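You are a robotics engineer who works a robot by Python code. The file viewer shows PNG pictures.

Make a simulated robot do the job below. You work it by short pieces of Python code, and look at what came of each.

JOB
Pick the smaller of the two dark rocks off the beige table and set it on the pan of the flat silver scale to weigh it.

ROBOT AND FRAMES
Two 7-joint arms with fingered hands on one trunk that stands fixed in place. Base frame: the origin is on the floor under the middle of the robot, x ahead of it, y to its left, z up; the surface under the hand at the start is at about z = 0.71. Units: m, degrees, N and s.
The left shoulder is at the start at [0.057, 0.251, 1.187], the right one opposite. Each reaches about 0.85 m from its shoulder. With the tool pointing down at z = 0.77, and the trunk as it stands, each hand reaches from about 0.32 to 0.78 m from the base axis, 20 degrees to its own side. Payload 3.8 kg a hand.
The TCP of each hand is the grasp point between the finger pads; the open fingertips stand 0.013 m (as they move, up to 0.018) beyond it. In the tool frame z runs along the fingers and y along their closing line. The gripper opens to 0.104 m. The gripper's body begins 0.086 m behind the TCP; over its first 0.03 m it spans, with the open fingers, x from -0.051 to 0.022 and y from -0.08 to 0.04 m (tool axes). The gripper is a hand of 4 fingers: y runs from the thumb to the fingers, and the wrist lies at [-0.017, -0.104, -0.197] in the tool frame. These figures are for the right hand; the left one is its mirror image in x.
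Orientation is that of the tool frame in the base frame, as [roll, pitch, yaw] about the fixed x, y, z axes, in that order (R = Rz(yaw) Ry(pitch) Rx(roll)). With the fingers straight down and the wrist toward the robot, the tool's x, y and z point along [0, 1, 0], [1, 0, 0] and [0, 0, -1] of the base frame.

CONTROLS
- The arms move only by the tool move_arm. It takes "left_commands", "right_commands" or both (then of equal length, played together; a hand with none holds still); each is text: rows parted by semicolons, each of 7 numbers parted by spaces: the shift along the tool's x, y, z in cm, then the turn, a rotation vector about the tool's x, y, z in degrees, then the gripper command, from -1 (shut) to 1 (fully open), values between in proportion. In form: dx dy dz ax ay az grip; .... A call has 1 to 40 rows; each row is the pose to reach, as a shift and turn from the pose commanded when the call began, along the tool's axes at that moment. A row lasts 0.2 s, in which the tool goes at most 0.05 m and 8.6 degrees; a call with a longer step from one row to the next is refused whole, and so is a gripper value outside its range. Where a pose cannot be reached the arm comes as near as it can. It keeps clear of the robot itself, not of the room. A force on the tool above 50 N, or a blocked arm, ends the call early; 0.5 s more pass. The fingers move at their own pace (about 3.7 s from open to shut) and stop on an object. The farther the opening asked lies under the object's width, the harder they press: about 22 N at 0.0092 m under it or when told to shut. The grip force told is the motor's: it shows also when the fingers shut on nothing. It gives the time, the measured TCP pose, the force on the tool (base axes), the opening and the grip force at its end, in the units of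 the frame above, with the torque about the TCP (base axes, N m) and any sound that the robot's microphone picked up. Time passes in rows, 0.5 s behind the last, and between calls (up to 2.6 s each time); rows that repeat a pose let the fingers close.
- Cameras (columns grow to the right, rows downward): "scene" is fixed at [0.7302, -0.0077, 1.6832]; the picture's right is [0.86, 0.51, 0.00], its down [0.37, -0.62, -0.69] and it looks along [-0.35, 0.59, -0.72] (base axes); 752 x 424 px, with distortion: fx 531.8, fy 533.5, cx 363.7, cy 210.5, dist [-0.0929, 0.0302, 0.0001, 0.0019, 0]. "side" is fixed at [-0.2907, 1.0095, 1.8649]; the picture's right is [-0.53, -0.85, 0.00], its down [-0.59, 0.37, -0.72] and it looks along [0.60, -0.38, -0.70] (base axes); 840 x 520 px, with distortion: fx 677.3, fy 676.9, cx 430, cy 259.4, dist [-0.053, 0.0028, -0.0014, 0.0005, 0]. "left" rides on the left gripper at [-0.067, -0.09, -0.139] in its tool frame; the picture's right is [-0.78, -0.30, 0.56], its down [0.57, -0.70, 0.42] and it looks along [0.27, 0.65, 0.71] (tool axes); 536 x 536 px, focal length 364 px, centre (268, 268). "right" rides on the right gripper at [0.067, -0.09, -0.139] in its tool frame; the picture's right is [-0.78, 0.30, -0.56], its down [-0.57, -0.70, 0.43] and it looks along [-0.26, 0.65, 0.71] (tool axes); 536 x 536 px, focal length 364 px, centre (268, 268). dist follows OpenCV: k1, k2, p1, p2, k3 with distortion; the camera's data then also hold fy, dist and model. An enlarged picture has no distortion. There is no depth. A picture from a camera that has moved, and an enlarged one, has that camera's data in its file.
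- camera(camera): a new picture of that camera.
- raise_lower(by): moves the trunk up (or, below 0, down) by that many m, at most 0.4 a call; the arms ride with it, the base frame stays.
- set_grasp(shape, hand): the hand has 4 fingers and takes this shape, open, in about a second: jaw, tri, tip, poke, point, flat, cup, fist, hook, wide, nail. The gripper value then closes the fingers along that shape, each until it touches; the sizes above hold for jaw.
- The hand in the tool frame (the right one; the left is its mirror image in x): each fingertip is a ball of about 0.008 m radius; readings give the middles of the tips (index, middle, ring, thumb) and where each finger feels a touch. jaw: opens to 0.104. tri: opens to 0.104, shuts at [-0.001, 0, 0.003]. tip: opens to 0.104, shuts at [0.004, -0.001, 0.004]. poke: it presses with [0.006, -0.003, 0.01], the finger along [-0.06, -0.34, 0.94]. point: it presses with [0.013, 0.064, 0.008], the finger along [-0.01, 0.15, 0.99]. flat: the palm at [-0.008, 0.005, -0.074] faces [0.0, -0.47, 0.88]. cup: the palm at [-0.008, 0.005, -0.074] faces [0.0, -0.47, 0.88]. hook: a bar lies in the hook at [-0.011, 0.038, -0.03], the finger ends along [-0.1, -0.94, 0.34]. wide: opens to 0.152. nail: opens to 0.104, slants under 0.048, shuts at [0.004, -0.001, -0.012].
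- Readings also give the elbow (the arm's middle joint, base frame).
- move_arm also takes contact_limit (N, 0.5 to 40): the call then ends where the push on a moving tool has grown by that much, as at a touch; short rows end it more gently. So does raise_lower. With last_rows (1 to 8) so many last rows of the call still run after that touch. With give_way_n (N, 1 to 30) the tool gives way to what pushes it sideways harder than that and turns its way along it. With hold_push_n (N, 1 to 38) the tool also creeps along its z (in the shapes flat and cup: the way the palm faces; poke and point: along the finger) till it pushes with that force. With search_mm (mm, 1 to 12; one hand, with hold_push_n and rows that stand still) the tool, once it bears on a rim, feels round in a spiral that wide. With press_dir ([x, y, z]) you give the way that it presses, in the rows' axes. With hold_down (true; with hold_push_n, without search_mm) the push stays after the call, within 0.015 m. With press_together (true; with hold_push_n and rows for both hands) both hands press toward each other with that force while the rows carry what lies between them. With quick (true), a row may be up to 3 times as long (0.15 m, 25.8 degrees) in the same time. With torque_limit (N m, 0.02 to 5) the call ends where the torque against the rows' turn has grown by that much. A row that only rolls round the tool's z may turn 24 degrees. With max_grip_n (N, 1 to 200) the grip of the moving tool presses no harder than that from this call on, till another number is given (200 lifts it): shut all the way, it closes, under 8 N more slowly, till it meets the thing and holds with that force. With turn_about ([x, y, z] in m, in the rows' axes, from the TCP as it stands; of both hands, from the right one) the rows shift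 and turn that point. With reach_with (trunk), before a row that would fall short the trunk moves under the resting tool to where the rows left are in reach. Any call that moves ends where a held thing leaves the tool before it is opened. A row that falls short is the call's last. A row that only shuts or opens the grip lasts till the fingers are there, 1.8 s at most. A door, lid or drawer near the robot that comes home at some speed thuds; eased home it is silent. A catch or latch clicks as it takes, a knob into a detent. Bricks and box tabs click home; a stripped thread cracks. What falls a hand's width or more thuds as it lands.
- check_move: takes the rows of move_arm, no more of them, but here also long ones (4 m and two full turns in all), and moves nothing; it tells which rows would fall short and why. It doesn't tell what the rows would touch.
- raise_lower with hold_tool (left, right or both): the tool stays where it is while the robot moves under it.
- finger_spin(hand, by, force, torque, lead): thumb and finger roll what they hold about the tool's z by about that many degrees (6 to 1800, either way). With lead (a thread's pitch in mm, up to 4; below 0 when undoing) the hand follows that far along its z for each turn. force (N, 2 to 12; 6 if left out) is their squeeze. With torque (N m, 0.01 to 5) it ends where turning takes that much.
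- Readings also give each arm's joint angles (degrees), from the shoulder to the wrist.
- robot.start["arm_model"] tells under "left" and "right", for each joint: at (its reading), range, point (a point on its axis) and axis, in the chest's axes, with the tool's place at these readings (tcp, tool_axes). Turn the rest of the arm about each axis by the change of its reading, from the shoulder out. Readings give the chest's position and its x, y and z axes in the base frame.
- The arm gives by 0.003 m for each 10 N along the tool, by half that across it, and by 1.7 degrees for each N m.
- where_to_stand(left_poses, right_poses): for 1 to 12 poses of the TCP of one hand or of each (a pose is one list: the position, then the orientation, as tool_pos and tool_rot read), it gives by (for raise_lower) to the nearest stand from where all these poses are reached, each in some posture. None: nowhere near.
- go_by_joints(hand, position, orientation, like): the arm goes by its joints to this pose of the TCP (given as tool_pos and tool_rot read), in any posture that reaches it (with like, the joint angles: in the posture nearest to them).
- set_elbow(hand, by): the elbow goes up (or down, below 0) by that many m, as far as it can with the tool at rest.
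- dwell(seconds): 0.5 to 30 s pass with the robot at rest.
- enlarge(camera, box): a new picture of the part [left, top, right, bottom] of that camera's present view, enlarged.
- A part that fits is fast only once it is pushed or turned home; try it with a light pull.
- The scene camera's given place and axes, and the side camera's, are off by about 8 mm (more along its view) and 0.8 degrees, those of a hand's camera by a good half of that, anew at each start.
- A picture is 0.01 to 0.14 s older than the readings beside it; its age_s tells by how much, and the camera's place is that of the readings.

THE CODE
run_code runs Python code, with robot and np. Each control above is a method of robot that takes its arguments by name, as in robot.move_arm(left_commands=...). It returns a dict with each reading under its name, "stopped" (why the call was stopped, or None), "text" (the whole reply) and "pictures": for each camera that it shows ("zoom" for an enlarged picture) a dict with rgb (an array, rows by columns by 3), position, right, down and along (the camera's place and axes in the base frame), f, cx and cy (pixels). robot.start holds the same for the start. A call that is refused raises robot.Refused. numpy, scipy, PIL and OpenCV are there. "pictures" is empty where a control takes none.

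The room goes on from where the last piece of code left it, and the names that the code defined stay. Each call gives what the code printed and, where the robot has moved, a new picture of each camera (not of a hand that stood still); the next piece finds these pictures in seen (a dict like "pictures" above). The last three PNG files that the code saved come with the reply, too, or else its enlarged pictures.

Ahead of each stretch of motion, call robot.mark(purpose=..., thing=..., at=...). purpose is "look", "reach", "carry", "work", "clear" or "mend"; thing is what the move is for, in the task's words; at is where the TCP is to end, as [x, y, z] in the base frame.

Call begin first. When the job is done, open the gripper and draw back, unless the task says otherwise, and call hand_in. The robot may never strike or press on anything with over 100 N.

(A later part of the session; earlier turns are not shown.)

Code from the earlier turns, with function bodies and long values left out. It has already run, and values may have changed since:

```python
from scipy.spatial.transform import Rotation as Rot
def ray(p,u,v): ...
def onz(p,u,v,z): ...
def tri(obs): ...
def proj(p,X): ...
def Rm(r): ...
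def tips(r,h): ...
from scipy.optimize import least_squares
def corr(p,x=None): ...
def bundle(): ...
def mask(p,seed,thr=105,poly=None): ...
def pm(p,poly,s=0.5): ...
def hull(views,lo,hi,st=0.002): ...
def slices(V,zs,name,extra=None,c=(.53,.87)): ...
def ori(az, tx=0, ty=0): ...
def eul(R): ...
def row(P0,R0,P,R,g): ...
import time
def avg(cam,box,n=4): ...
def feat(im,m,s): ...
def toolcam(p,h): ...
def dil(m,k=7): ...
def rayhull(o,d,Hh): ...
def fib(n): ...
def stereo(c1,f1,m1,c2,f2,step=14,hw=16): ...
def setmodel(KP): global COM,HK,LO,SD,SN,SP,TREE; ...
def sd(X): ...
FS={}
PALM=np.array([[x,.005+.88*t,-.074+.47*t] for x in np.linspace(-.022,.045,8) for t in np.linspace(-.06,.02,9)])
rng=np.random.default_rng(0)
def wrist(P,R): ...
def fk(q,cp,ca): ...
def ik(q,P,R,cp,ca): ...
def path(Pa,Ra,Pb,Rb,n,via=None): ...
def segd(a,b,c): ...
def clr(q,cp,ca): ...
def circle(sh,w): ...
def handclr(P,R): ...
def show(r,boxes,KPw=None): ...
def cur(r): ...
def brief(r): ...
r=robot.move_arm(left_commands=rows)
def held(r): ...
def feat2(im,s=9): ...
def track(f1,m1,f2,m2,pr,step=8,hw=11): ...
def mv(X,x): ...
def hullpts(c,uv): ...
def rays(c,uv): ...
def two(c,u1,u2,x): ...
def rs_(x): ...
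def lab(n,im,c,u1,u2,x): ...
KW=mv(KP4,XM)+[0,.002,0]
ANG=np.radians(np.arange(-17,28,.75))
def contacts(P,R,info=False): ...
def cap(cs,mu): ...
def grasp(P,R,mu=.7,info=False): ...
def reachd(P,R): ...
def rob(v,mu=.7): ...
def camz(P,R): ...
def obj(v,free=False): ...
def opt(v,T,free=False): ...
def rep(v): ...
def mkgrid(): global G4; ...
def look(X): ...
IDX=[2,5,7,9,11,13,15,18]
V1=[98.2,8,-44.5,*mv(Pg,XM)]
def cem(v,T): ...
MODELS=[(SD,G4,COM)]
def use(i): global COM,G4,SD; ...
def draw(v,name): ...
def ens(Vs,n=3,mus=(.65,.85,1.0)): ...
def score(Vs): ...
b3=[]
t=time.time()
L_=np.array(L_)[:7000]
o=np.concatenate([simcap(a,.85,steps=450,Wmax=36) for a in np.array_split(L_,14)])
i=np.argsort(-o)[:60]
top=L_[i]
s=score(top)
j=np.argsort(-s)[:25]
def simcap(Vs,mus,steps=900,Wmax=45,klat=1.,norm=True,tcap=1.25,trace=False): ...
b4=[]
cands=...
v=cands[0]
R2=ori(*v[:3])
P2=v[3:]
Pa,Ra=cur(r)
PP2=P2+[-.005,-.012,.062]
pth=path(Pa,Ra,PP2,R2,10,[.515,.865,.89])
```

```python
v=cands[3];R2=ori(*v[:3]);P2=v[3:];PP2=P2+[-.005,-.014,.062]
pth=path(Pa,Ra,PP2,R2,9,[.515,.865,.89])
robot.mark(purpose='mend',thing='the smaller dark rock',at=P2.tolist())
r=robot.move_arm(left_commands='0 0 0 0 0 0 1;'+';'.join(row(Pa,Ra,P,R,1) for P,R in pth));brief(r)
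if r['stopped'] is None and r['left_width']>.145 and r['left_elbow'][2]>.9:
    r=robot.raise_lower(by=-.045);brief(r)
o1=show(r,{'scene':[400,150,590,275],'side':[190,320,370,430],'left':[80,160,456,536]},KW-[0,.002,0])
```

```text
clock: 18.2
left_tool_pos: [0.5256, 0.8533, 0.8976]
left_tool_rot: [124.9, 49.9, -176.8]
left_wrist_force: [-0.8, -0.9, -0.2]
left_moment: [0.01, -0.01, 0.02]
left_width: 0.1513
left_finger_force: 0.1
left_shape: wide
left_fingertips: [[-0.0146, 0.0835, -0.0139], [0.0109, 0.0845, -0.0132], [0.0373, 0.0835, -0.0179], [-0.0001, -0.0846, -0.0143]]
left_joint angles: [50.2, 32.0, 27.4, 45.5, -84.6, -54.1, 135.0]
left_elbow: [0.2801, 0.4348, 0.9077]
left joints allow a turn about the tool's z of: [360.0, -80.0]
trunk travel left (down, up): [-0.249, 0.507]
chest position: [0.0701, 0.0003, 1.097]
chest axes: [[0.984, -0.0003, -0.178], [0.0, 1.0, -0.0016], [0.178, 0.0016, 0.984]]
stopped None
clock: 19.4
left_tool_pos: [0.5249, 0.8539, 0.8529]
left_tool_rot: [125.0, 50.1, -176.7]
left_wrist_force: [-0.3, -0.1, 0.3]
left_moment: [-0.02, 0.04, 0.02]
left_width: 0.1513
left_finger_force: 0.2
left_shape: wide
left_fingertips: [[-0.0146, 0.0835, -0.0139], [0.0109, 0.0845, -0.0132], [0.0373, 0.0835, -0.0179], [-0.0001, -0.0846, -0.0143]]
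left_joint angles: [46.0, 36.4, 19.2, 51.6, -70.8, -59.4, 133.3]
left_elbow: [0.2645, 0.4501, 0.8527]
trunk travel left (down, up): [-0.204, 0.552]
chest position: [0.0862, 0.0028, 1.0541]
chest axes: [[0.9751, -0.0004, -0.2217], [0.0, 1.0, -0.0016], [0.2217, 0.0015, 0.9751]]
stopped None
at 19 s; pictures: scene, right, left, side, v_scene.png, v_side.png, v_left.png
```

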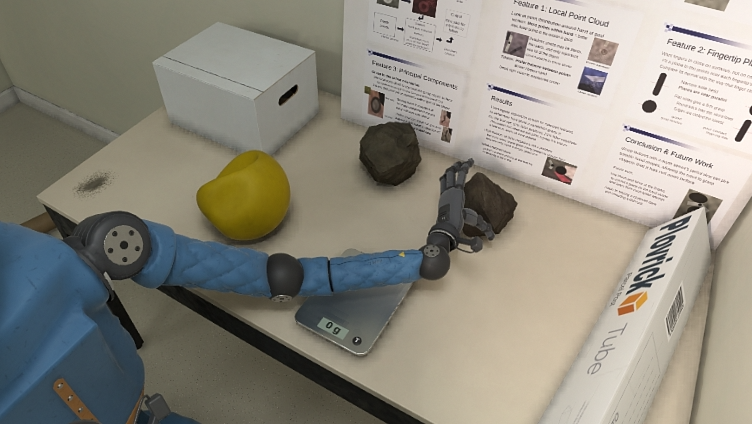

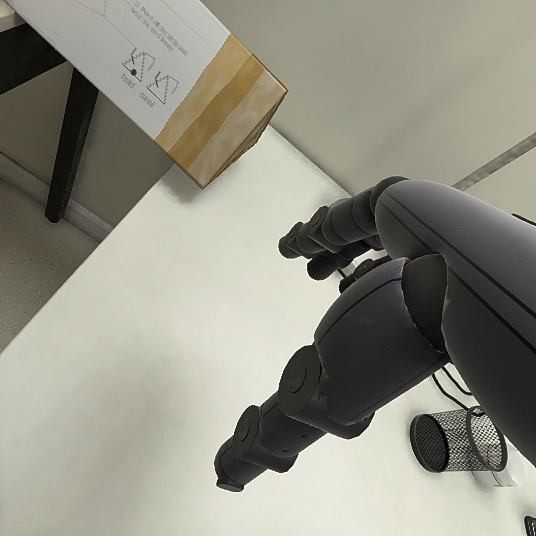

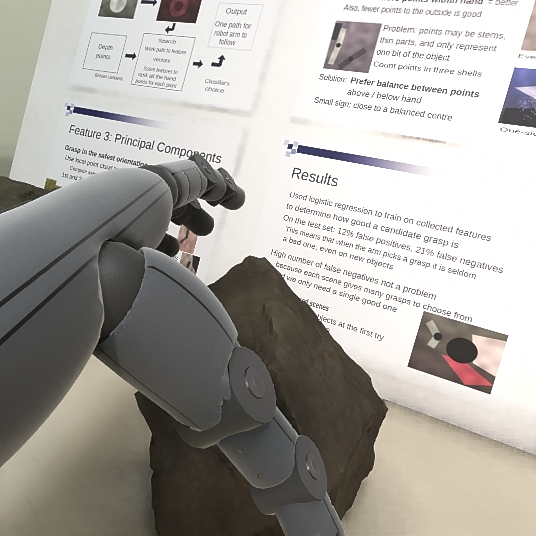

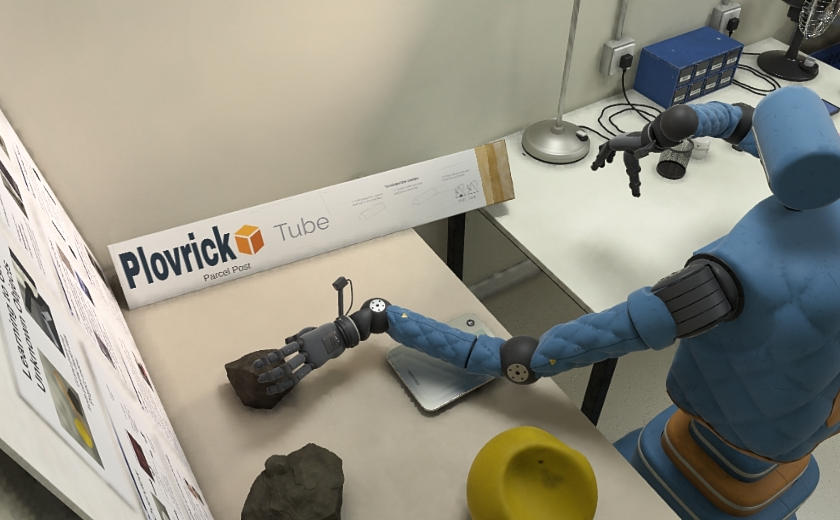

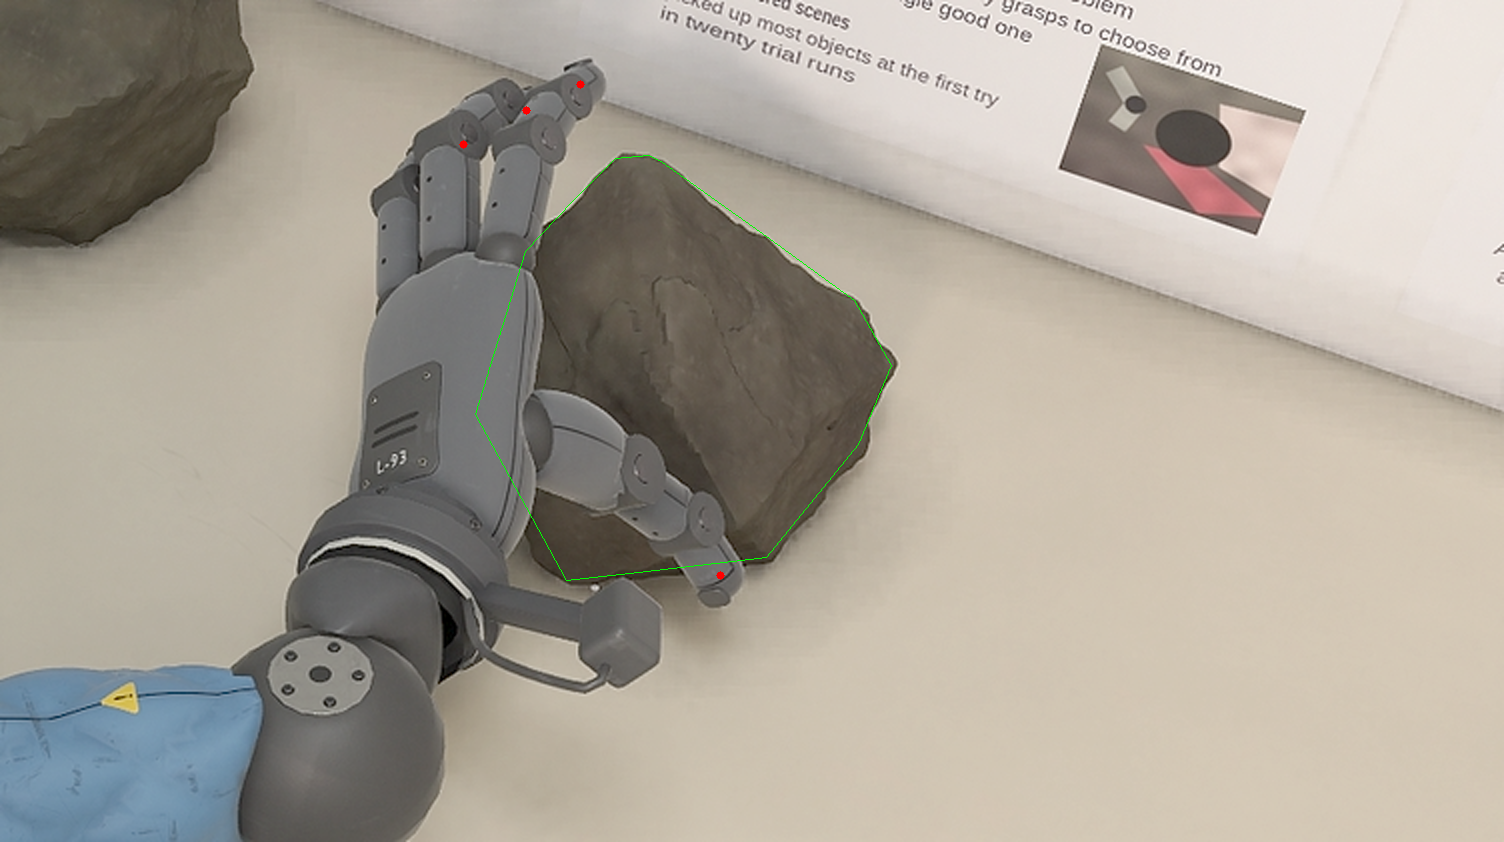

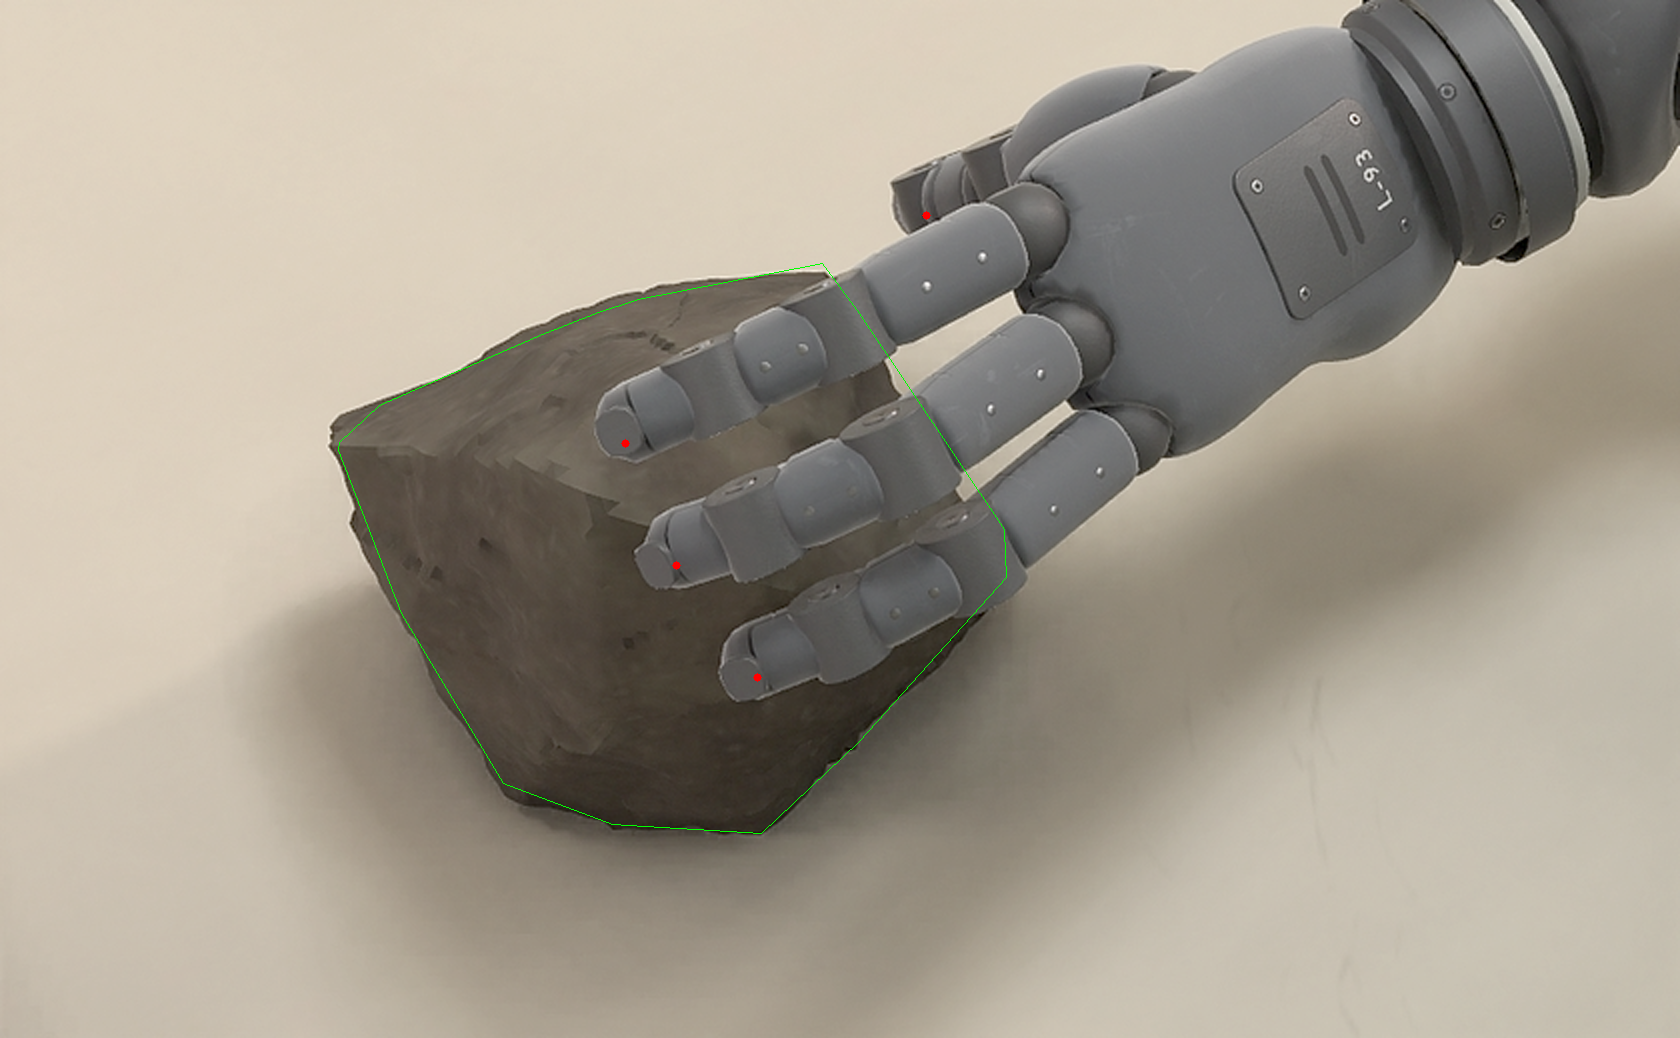

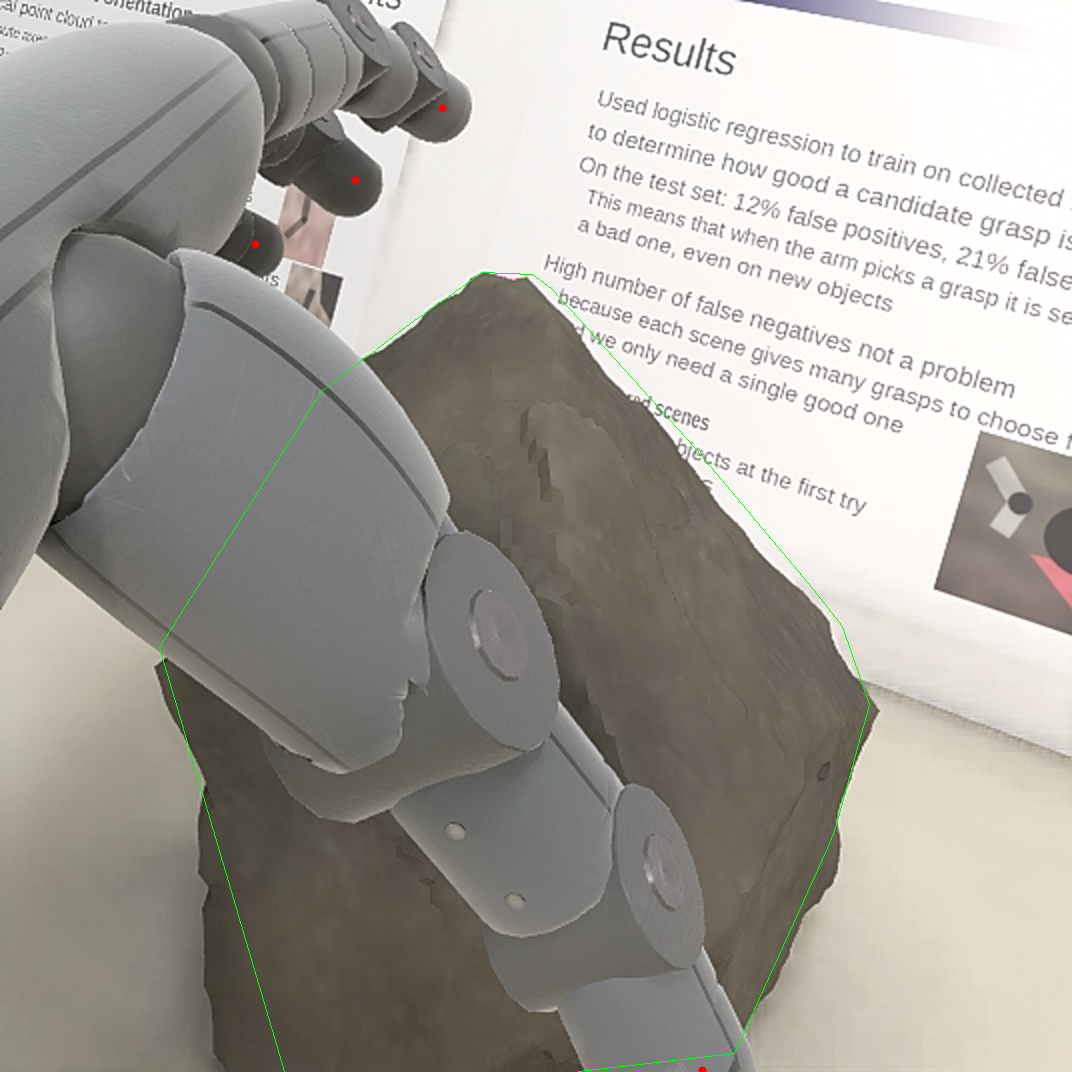

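```python
P2=np.array([.529,.868,.8365]);Pa,Ra=cur(r)
r=robot.move_arm(left_commands=';'.join(row(Pa,Ra,P,R,1) for P,R in path(Pa,Ra,P2,R2,5)),contact_limit=4);brief(r)
if r['stopped'] is None:
    r=robot.move_arm(left_commands='0 0 0 0 0 0 -1;0 0 0 0 0 0 -1');brief(r)
def touches(r):
    P,R=cur(r);T=tips(r,'left')
    tt=[l for l in r['text'].split('\n') if l.startswith('left_touch')]
    if not tt: return print('no touch')
    import re
    for k,a,t in zip('imrt',T,eval(re.sub(r'-(?=[,\]])','None',tt[0].split(':')[1]))):
        if t is not None: X=P+R@t;print(k,X,((a-X)/np.linalg.norm(a-X)).round(2),round(np.linalg.norm(a-X),4))
touches(r)
BX={'scene':[400,150,590,275],'side':[190,320,370,430],'left':[80,160,456,536]}
o1=show(r,BX,KW-[0,.002,0])
```

```text
clock: 20.7
left_tool_pos: [0.531, 0.8684, 0.8336]
left_tool_rot: [125.5, 50.4, -176.0]
left_wrist_force: [0.2, -0.1, -0.8]
left_moment: [0.0, 0.0, 0.01]
left_width: 0.1513
left_finger_force: 0.0
left_shape: wide
left_fingertips: [[-0.0146, 0.0835, -0.0139], [0.0109, 0.0845, -0.0132], [0.0373, 0.0835, -0.0179], [-0.0001, -0.0846, -0.0143]]
left_joint angles: [51.2, 38.0, 16.0, 39.9, -74.4, -57.5, 141.5]
left_elbow: [0.2786, 0.4554, 0.8738]
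left joints allow a turn about the tool's z of: [130.0, -60.0]
trunk travel left (down, up): [-0.204, 0.552]
chest position: [0.0861, 0.0014, 1.0535]
chest axes: [[0.975, -0.0004, -0.2223], [0.0, 1.0, -0.0017], [0.2223, 0.0017, 0.975]]
stopped None
clock: 23.0
left_tool_pos: [0.5306, 0.8674, 0.8363]
left_tool_rot: [125.1, 50.5, -176.2]
left_wrist_force: [-0.3, -2.1, 2.3]
left_mean force: [-0.15, -1.16, 0.69]
left_moment: [0.2, 0.08, 0.21]
left_width: 0.1275
left_finger_force: 21.5
left_shape: wide
left_fingertips: [[-0.0131, 0.0722, -0.0057], [0.0107, 0.0636, 0.0028], [0.0349, 0.0627, -0.0007], [0.0012, -0.0755, -0.0057]]
left_touch: [[-0.0101, 0.069, -0.0076], [0.0095, 0.0588, 0.003], -, [-0.0004, -0.0678, -0.0096]]
left_joint angles: [51.1, 37.9, 16.0, 40.2, -74.5, -57.7, 141.4]
left_elbow: [0.2789, 0.455, 0.8748]
left joints allow a turn about the tool's z of: [130.0, -60.0]
trunk travel left (down, up): [-0.204, 0.552]
chest position: [0.0863, 0.001, 1.0534]
chest axes: [[0.9751, -0.0002, -0.222], [0.0, 1.0, -0.001], [0.222, 0.001, 0.9751]]
stopped None
i [0.488  0.8981 0.8828] [0.11 0.72 0.69] 0.0048
m [0.4865 0.9008 0.8585] [-0.82  0.47  0.33] 0.005
t [0.5724 0.8232 0.8048] [ 0.64 -0.1  -0.76] 0.0088
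at 23 s; pictures: scene, left, side, v_scene.png, v_side.png, v_left.png
```

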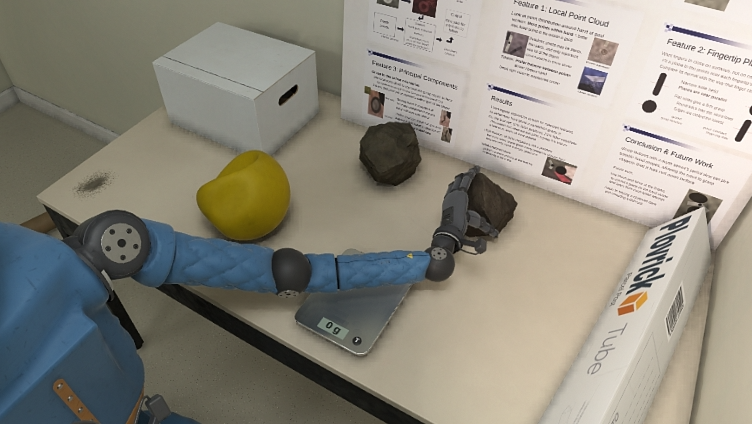

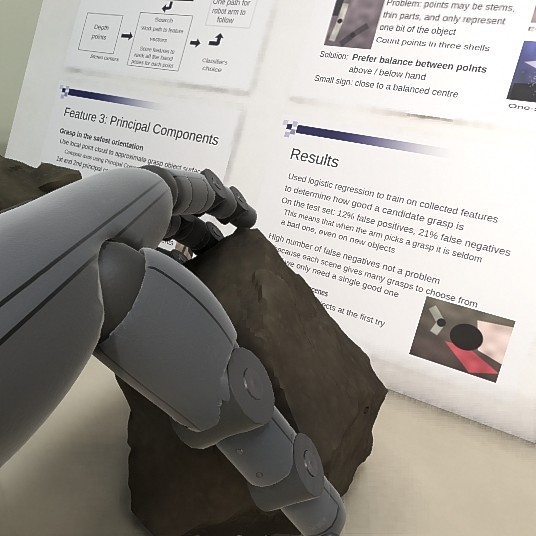

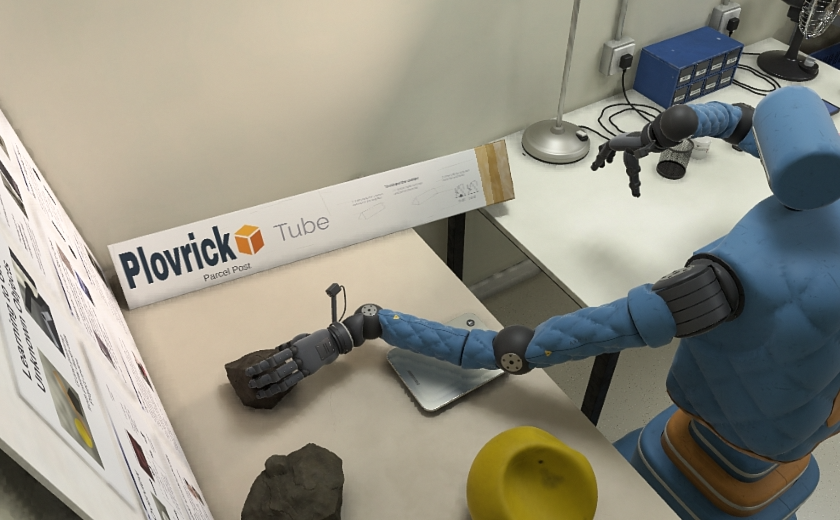

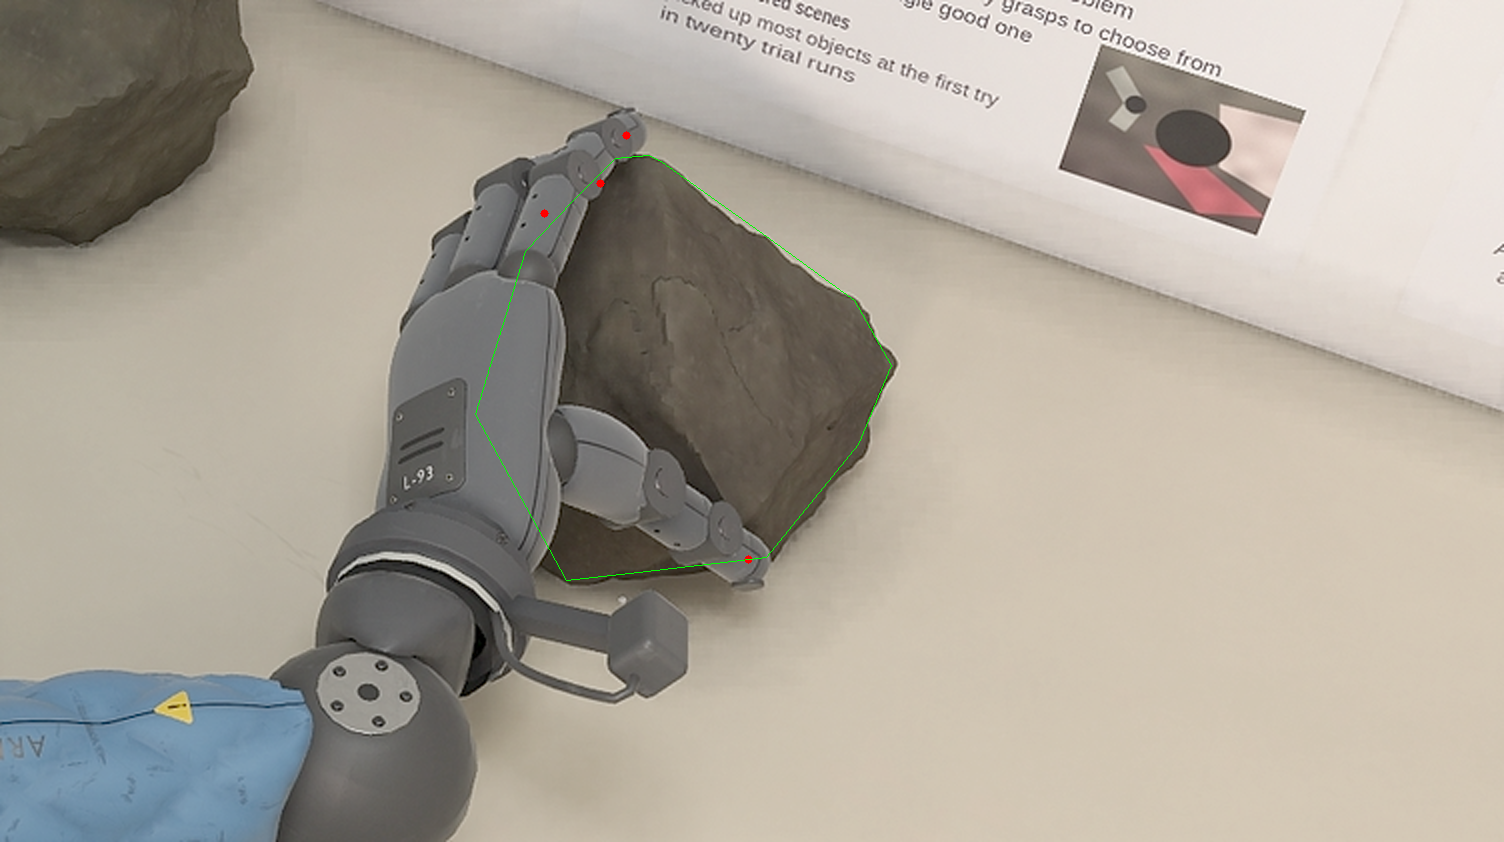

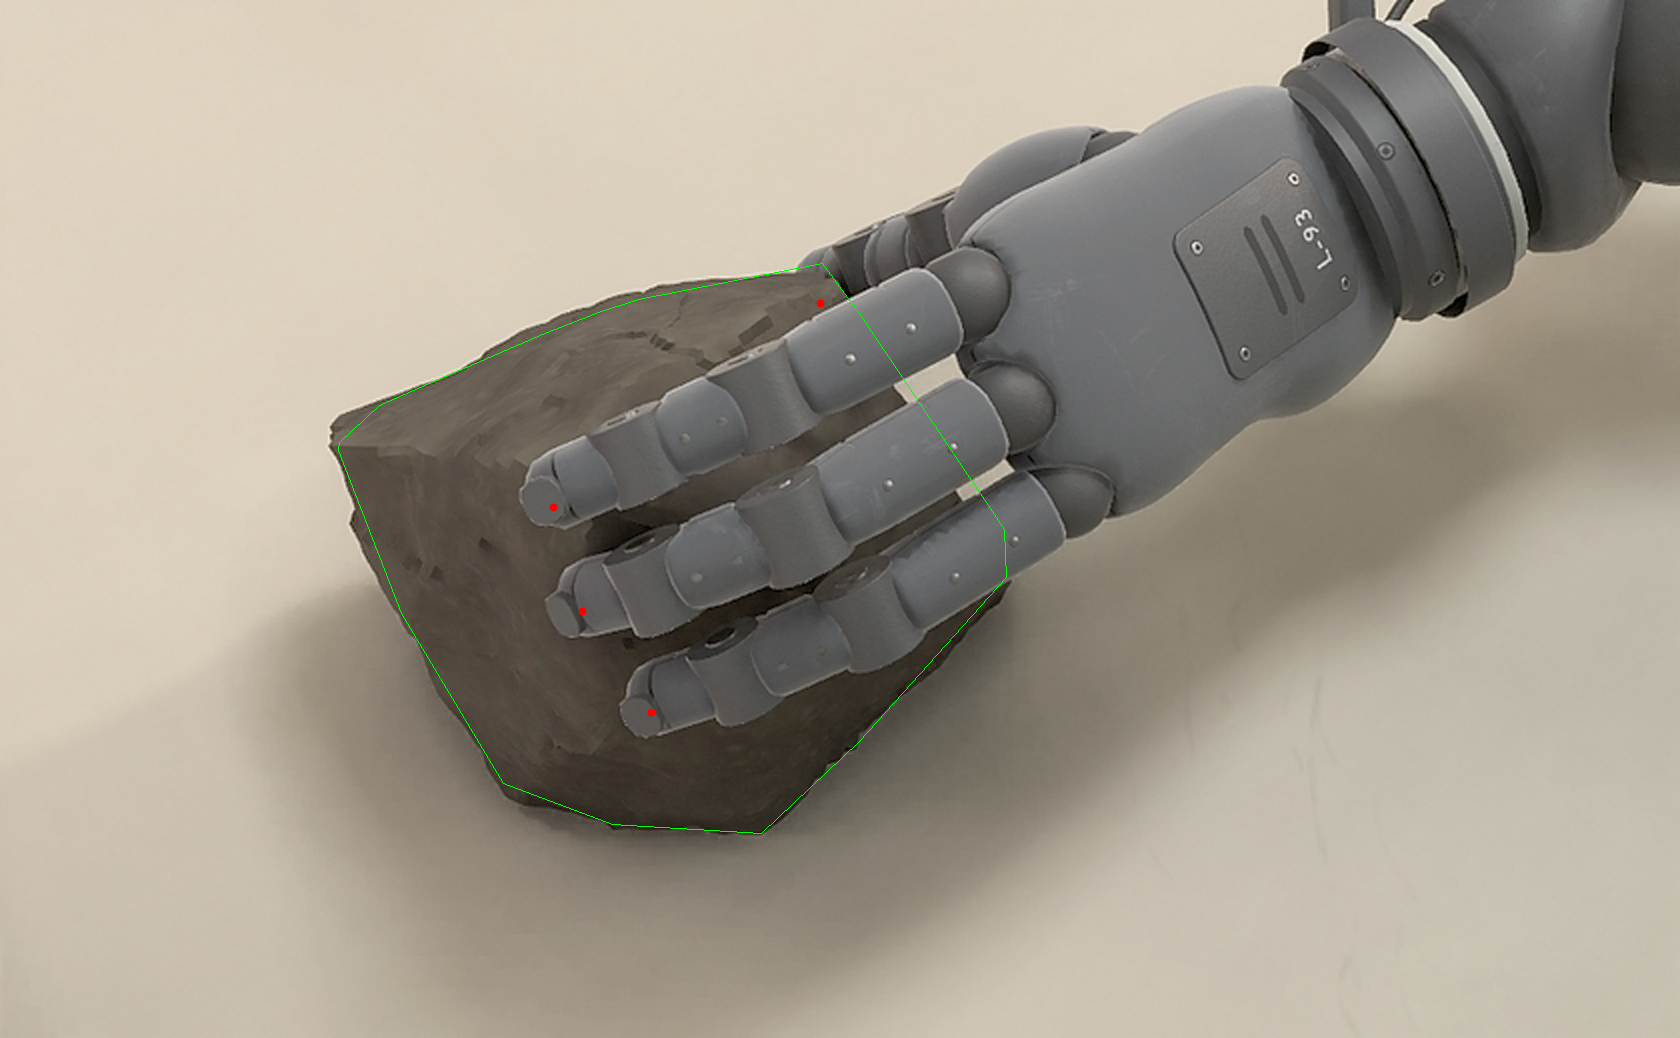

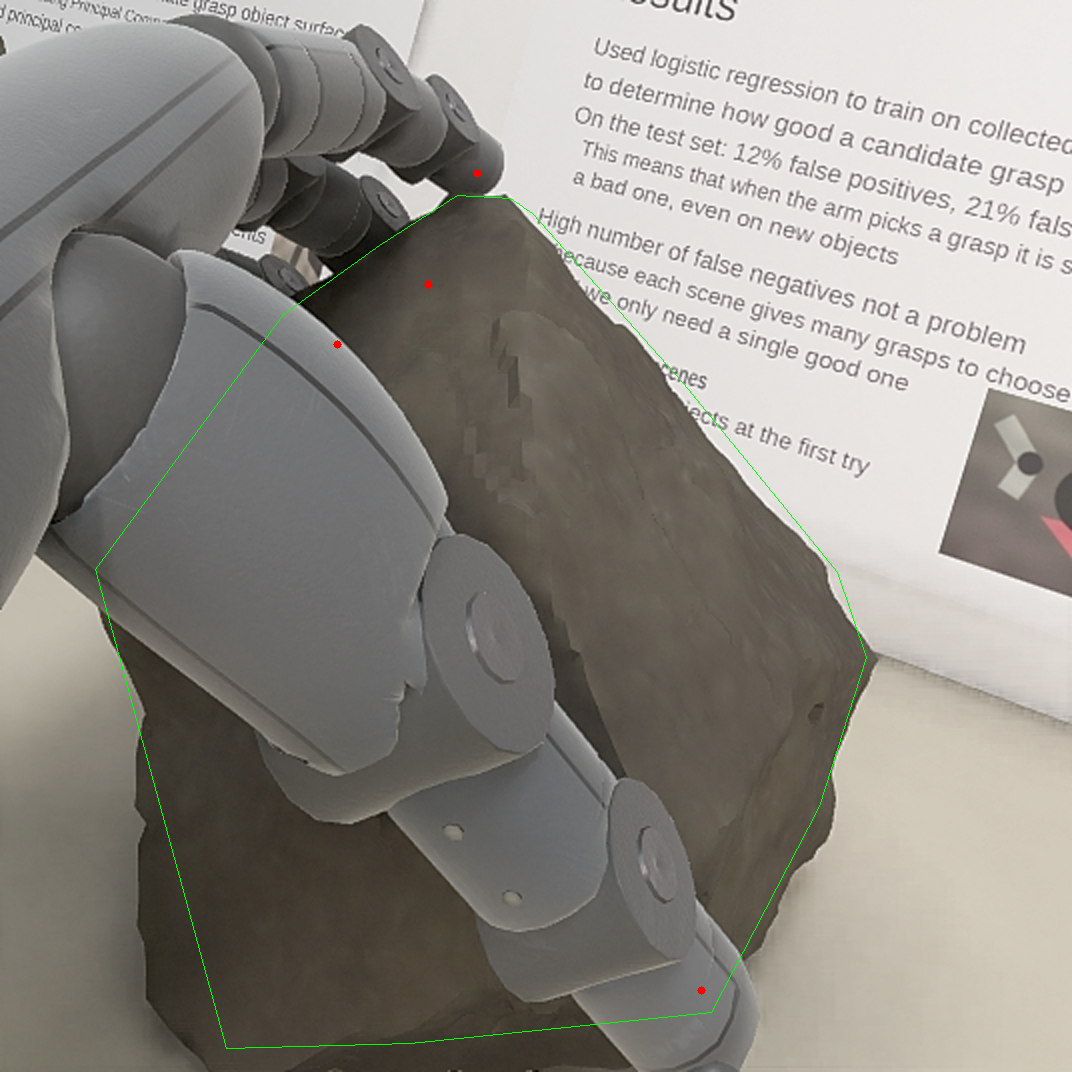

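```python
KW=KW-[0,.001,0]
def mkmodels():
    global MODELS
    setmodel(KW);mkgrid();MODELS=[(SD,G4,COM)]
    for i in range(4):
        setmodel(KW+rng.normal(size=KW.shape)*.0015*[1,1,.7]-(KW-MODELS[0][2])*.012);mkgrid();MODELS.append((SD,G4,COM+rng.normal(size=3)*.002))
    use(0)
mkmodels()
def simcap(Vs,mus,steps=900,Wmax=45,klat=1.,more=.002,tcap=1.25,trace=False):
    ok=[];Q0=[];PS=[];AX=[];AY=[];KK=[];YT=[]
    for v in Vs:
        P=np.array(v[3:]);R=ori(*v[:3]);cs=contacts(P,R);ok.append(cs is not None)
        if cs is None: continue
        an={c[0]:c[6] for c in cs};q=[];ax=[];ay=[];kk=[];yt=[]
        y0=max(abs(FS[k][0][np.argmin(abs(np.degrees(ANG)-a)),-1,1]) for k,a in an.items())
        for k in 'timr':
            Q,rr,K,s=FS[k];i=np.argmin(abs(abs(Q[:,-1,1])-y0));q.append((Q[i][IDX]-K)@R.T);kk.append(P+R@K);ax.append(s*R[:,0]);yt.append(abs(Q[i,-1,1])-y0)
            a=np.cross(q[-1][-1],ax[-1]);ay.append(a/np.linalg.norm(a))
        Q0.append(q);AX.append(ax);AY.append(ay);KK.append(kk);YT.append(yt);PS.append(P+PALM[[3,6,8,30,33,35,66,69,71]]@R.T)
    ok=np.array(ok);out=np.zeros(len(Vs))
    if not ok.any(): return out
    Q0,AX,AY,KK,PS,YT=map(np.array,(Q0,AX,AY,KK,PS,YT));N=len(Q0);mu=np.broadcast_to(mus,len(Vs))[ok][:,None]
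    rad=np.r_[np.concatenate([FS[k][1][IDX] for k in 'timr']),np.zeros(9)]
    L=np.array([.1,.086,.086,.086]);kq=np.array([1700,1900,2100,2100])*L*L;tm=np.array([22,20,20,20])*L*tcap
    th=np.zeros((N,4,2));thd=th.copy();x=np.zeros((N,3));vv=x.copy();w=x.copy();Rr=np.tile(np.eye(3),(N,1,1));ft=np.zeros((N,41,3));Xp=None;fail=np.full(N,float(Wmax));dt=.004;sq=np.zeros((N,1));lim=1
    for it in range(steps):
        W=max(0,(it-140)/(steps-140))*Wmax
        rv=(AX*th[...,:1]+AY*th[...,1:])[:,:,None];c1=np.cross(rv,Q0);Qw=Q0+c1+.5*np.cross(rv,c1)
        X=np.concatenate([(KK[:,:,None]+Qw).reshape(N,32,3),PS],1);rel=X-(COM+x)[:,None];Xl=rel@Rr
        d,n=look(Xl+COM);fn=np.maximum(rad-d,0)*7000
        if it==140: lim=sq+more
        sq=np.minimum(lim,sq+np.clip((22-fn[:,:8].sum(1))*.00003,0,.00025)[:,None])
        if Xp is not None: ft+=7000*(Xl-Xp+np.cross((w[:,None]@Rr)*dt,n)*rad[:,None])
        Xp=Xl;ft-=n*np.sum(ft*n,-1,keepdims=True);ft*=np.minimum(1,mu*fn/(np.linalg.norm(ft,axis=-1)+1e-9))[...,None]
        Rt=Rr.transpose(0,2,1);f=(ft-n*fn[...,None])@Rt;off=-(n*rad[:,None])@Rt
        vv+=dt*((f.sum(1)-[0,0,W])/1.5-25*vv);w+=dt*(np.cross(rel+off,f).sum(1)/.004-25*w);x+=dt*vv;Rr=Rot.from_rotvec(w*dt).as_matrix()@Rr
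        m=-np.cross(Qw+off[:,:32].reshape(N,4,8,3),f[:,:32].reshape(N,4,8,3)).sum(2)
        tq=np.stack([np.sum(m*AX,-1)+np.clip(kq*((YT+sq)/(.92*L)-th[...,0]),-tm,tm),np.sum(m*AY,-1)-np.clip(klat*.7*kq*th[...,1],-tm,tm)],-1)
        thd+=dt*(tq/(.4*L*L)[:,None]-60*thd);th+=dt*thd
        bad=(np.linalg.norm(x,axis=1)>.022)|(np.trace(Rr,axis1=1,axis2=2)<1+2*np.cos(.5));fail=np.where(bad,np.minimum(fail,W),fail)
        if trace and it>=140 and (it-140)%84==0 and not bad[0]: print('  W %.0f'%W,(x[0]*1000).round(),Rot.from_matrix(Rr[0]).as_rotvec(degrees=True).round(),fn[0,:32].reshape(4,8).sum(1).round(),np.linalg.norm(ft[0,:32].reshape(4,8,3).sum(1),axis=1).round())
    out[ok]=fail;return out
def tov(P,R,g=(140,30,-60)): return np.r_[least_squares(lambda o:Rot.from_matrix(ori(*o).T@R).as_rotvec(),g).x,P]
V2=tov(*cur(r));print(V2);contacts(*cur(r),True)
V1=np.array(V1)
for v in [V1,V2,V2+[0,0,0,-.001,0,.002]]+b3[1:]:
    print(v,simcap([v]*4,np.array([.5,.7,.9,1.1])).round(1),simcap([v]*4,np.array([.5,.7,.9,1.1]),more=0).round(1));simcap([v],.9,trace=True)
v,f=cem(b4[0],45);print(round(f,1),simcap([v]*4,np.array([.5,.7,.9,1.1])).round(1));rep(v);b5=v
```

```text
0.0007999990000000008 [0.5303 0.873  0.8099] 64727
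0.0007799766196678361 [0.5302 0.8731 0.8104] 60884
0.000782370893152041 [0.5307 0.8725 0.8103] 61896
0.0008028975400603132 [0.5301 0.8728 0.8097] 64332
0.000814077780878973 [0.53   0.8734 0.8105] 63373
[141.4721  31.3596 -64.6392   0.5306   0.8674   0.8363]
 palm 0.0211
  t [0.5686 0.8234 0.8084] [ 0.41 -0.88 -0.22] seg 15 ang -10.2 clear 0.009 table 0.023
  i [0.4885 0.8961 0.8804] [-0.4   0.    0.92] seg 15 ang -13.2 clear 0.004 table 0.114
  m [0.4886 0.8975 0.86  ] [-0.76  0.65  0.05] seg 18 ang -2.8 clear 0.013 table 0.088
  r [0.4841 0.892  0.8328] [-0.87  0.49  0.03] seg 18 ang 7.8 clear 0.016 table 0.061
[ 98.2      8.     -44.5      0.5279   0.8752   0.8409] [ 0.   3.5  9.3 15.7] [ 0.   3.4  8.9 15.5]
  W 0 [ 5.  0. -8.] [7. 1. 8.] [21. 10. 10.  6.] [17.  3.  3.  2.]
  W 5 [ 5. -2. -9.] [7. 1. 7.] [20.  9.  9.  7.] [18.  4.  5.  2.]
[141.4721  31.3596 -64.6392   0.5306   0.8674   0.8363] [11.4 24.2 35.1 41.7] [12.  25.4 29.4 35.3]
  W 0 [ 1.  2. -3.] [-3.  1.  0.] [23. 14.  6.  0.] [12. 13.  3.  0.]
  W 5 [-1.  1. -4.] [-5.  2.  1.] [22. 12.  7.  0.] [13. 10.  3.  0.]
  W 10 [-7. -2. -7.] [-14.   8.   8.] [20.  5. 16.  0.] [16.  5.  5.  0.]
  W 15 [-9. -3. -9.] [-16.  11.  10.] [19.  3. 16.  0.] [17.  2.  6.  0.]
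  W 20 [-10.  -2. -11.] [-16.  12.  11.] [19.  1. 15.  0.] [16.  1.  7.  0.]
  W 25 [-10.  -3. -12.] [-15.  12.  11.] [20.  0. 15.  0.] [17.  0.  9.  0.]
  W 30 [-11.  -3. -14.] [-15.  11.  10.] [20.  0. 15.  0.] [17.  0. 12.  0.]
  W 35 [-10.  -3. -18.] [-16.  11.  10.] [21.  0. 15.  0.] [19.  0. 13.  0.]
[141.4721  31.3596 -64.6392   0.5296   0.8674   0.8383] [12.1 23.9 38.6 45. ] [11.5 24.5 33.3 40.9]
  W 0 [ 1.  3. -2.] [-1.  0. -0.] [22. 18.  6.  0.] [16. 10.  4.  0.]
  W 5 [-1.  3. -3.] [-3.  1.  1.] [22. 12. 10.  0.] [16. 11.  6.  0.]
  W 10 [-7. -1. -6.] [-12.   7.   8.] [20.  5. 16.  0.] [17.  5.  5.  0.]
  W 15 [-9. -2. -8.] [-14.  10.  10.] [20.  3. 16.  0.] [17.  3.  6.  0.]
  W 20 [-10.  -2.  -9.] [-15.  10.  11.] [20.  1. 17.  0.] [17.  1.  7.  0.]
  W 25 [-11.  -2. -10.] [-15.  11.  11.] [21.  0. 17.  0.] [18.  0.  9.  0.]
  W 30 [-11.  -3. -12.] [-16.  11.  11.] [22.  0. 17.  0.] [19.  0. 11.  0.]
  W 35 [-11.  -3. -14.] [-16.  11.  11.] [23.  0. 16.  0.] [20.  0. 14.  0.]
[120.2698  -1.0768 -79.3682   0.5316   0.8814   0.819 ] [12.  20.4 26.7 35.2] [10.7 16.2 21.8 29.8]
  W 0 [ 0.  6. -1.] [-0.  1.  1.] [22. 24.  0.  3.] [17.  5.  0.  1.]
  W 5 [ 0.  6. -2.] [0. 1. 1.] [22. 24.  0.  3.] [18.  6.  0.  1.]
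  W 10 [-0.  6. -3.] [0. 2. 0.] [22. 23.  0.  4.] [20.  8.  0.  2.]
  W 15 [ 0.  6. -5.] [1. 3. 1.] [22. 21.  0.  5.] [20. 11.  0.  3.]
  W 20 [ 0.  6. -7.] [1. 4. 2.] [22. 18.  1.  7.] [20. 13.  1.  4.]
  W 25 [  2.   7. -10.] [1. 7. 2.] [21. 11.  2.  9.] [18. 10.  2.  7.]
[-27.5827   3.0868  53.3303   0.5242   0.858    0.7865] [14.2 16.7 18.6 20. ] [13.4 15.3 16.7 17.8]
  W 0 [-4.  4. -1.] [-0. -0.  2.] [22.  3. 15.  2.] [8. 3. 5. 1.]
  W 5 [-4.  4. -3.] [-2. -0.  2.] [22.  4. 15.  2.] [8. 2. 4. 2.]
  W 10 [-4.  4. -5.] [-4.  0.  3.] [22.  6. 16.  1.] [9. 3. 6. 1.]
  W 15 [ -4.   5. -10.] [-11.   3.   3.] [22.  7. 16.  2.] [13.  6.  9.  2.]
25.3 [13.2 24.9 37.2 45. ]
[142.1899  32.2806 -56.8617   0.5276   0.8669   0.842 ] mu.5 (0.2, -0.0) mu.7 (14.2, 12.6) mu1 (23.3, 21.2) wrist [0.5296 0.6447 0.8654] reach 0.569 camz 0.906
 palm 0.0339
  t [0.5705 0.8235 0.8109] [ 0.42 -0.89 -0.2 ] seg 16 ang -11.8 clear 0.007 table 0.029
  i [0.492  0.8973 0.8811] [-0.26  0.14  0.95] seg 16 ang -7.3 clear 0.011 table 0.115
  m [0.4879 0.8952 0.8648] [-0.85  0.52  0.04] seg 18 ang -0.5 clear 0.014 table 0.093
  r [0.4715 0.8681 0.852 ] [-0.96  0.28  0.07] seg 11 ang 9.2 clear 0.018 table 0.067
at 23 s; pictures: none, as the robot has not moved
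```

```python
Pg2,Rg2=cur(r);KT=(KW-[0,.001,0]-Pg2)@Rg2;CT=(COM-Pg2)@Rg2;ref=o1
robot.mark(purpose='carry',thing='the smaller dark rock',at=[.39,.55,.858])
r=robot.move_arm(left_commands=';'.join(row(Pg2,Rg2,Pg2+[0,0,h],Rg2,-1) for h in (.002,.004,.006,.009,.012,.015,.018)));brief(r);touches(r)
o1=show(r,BX,held(r))
```

```text
clock: 24.9
left_tool_pos: [0.5331, 0.8675, 0.8515]
left_tool_rot: [126.6, 50.8, -175.6]
left_wrist_force: [-2.1, -4.3, -3.2]
left_moment: [-0.49, -0.4, -0.23]
left_width: 0.0973
left_finger_force: 18.8
left_shape: wide
left_fingertips: [[-0.0109, 0.0563, 0.0006], [0.0109, 0.0575, 0.0044], [0.0353, 0.0594, -0.0001], [-0.0014, -0.0642, -0.0004]]
left_touch: [[-0.0054, 0.0541, 0.0041], [0.0081, 0.053, 0.0055], -, [0.0, -0.0608, 0.0046]]
left_joint angles: [50.6, 37.9, 17.7, 44.3, -71.9, -57.4, 136.8]
left_elbow: [0.2769, 0.4535, 0.8732]
left joints allow a turn about the tool's z of: [130.0, -70.0]
trunk travel left (down, up): [-0.204, 0.552]
chest position: [0.0871, 0.001, 1.0537]
chest axes: [[0.9749, -0.0005, -0.2224], [0.0002, 1.0, -0.0017], [0.2224, 0.0016, 0.9749]]
stopped None
i [0.5021 0.9008 0.8816] [ 0.09 -0.21  0.97] 0.0069
m [0.4949 0.9007 0.87  ] [-0.96  0.26  0.1 ] 0.0054
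t [0.5754 0.8381 0.8189] [ 0.19 -0.96  0.2 ] 0.0062
at 25 s; pictures: scene, left, side, v_scene.png, v_side.png, v_left.png
```

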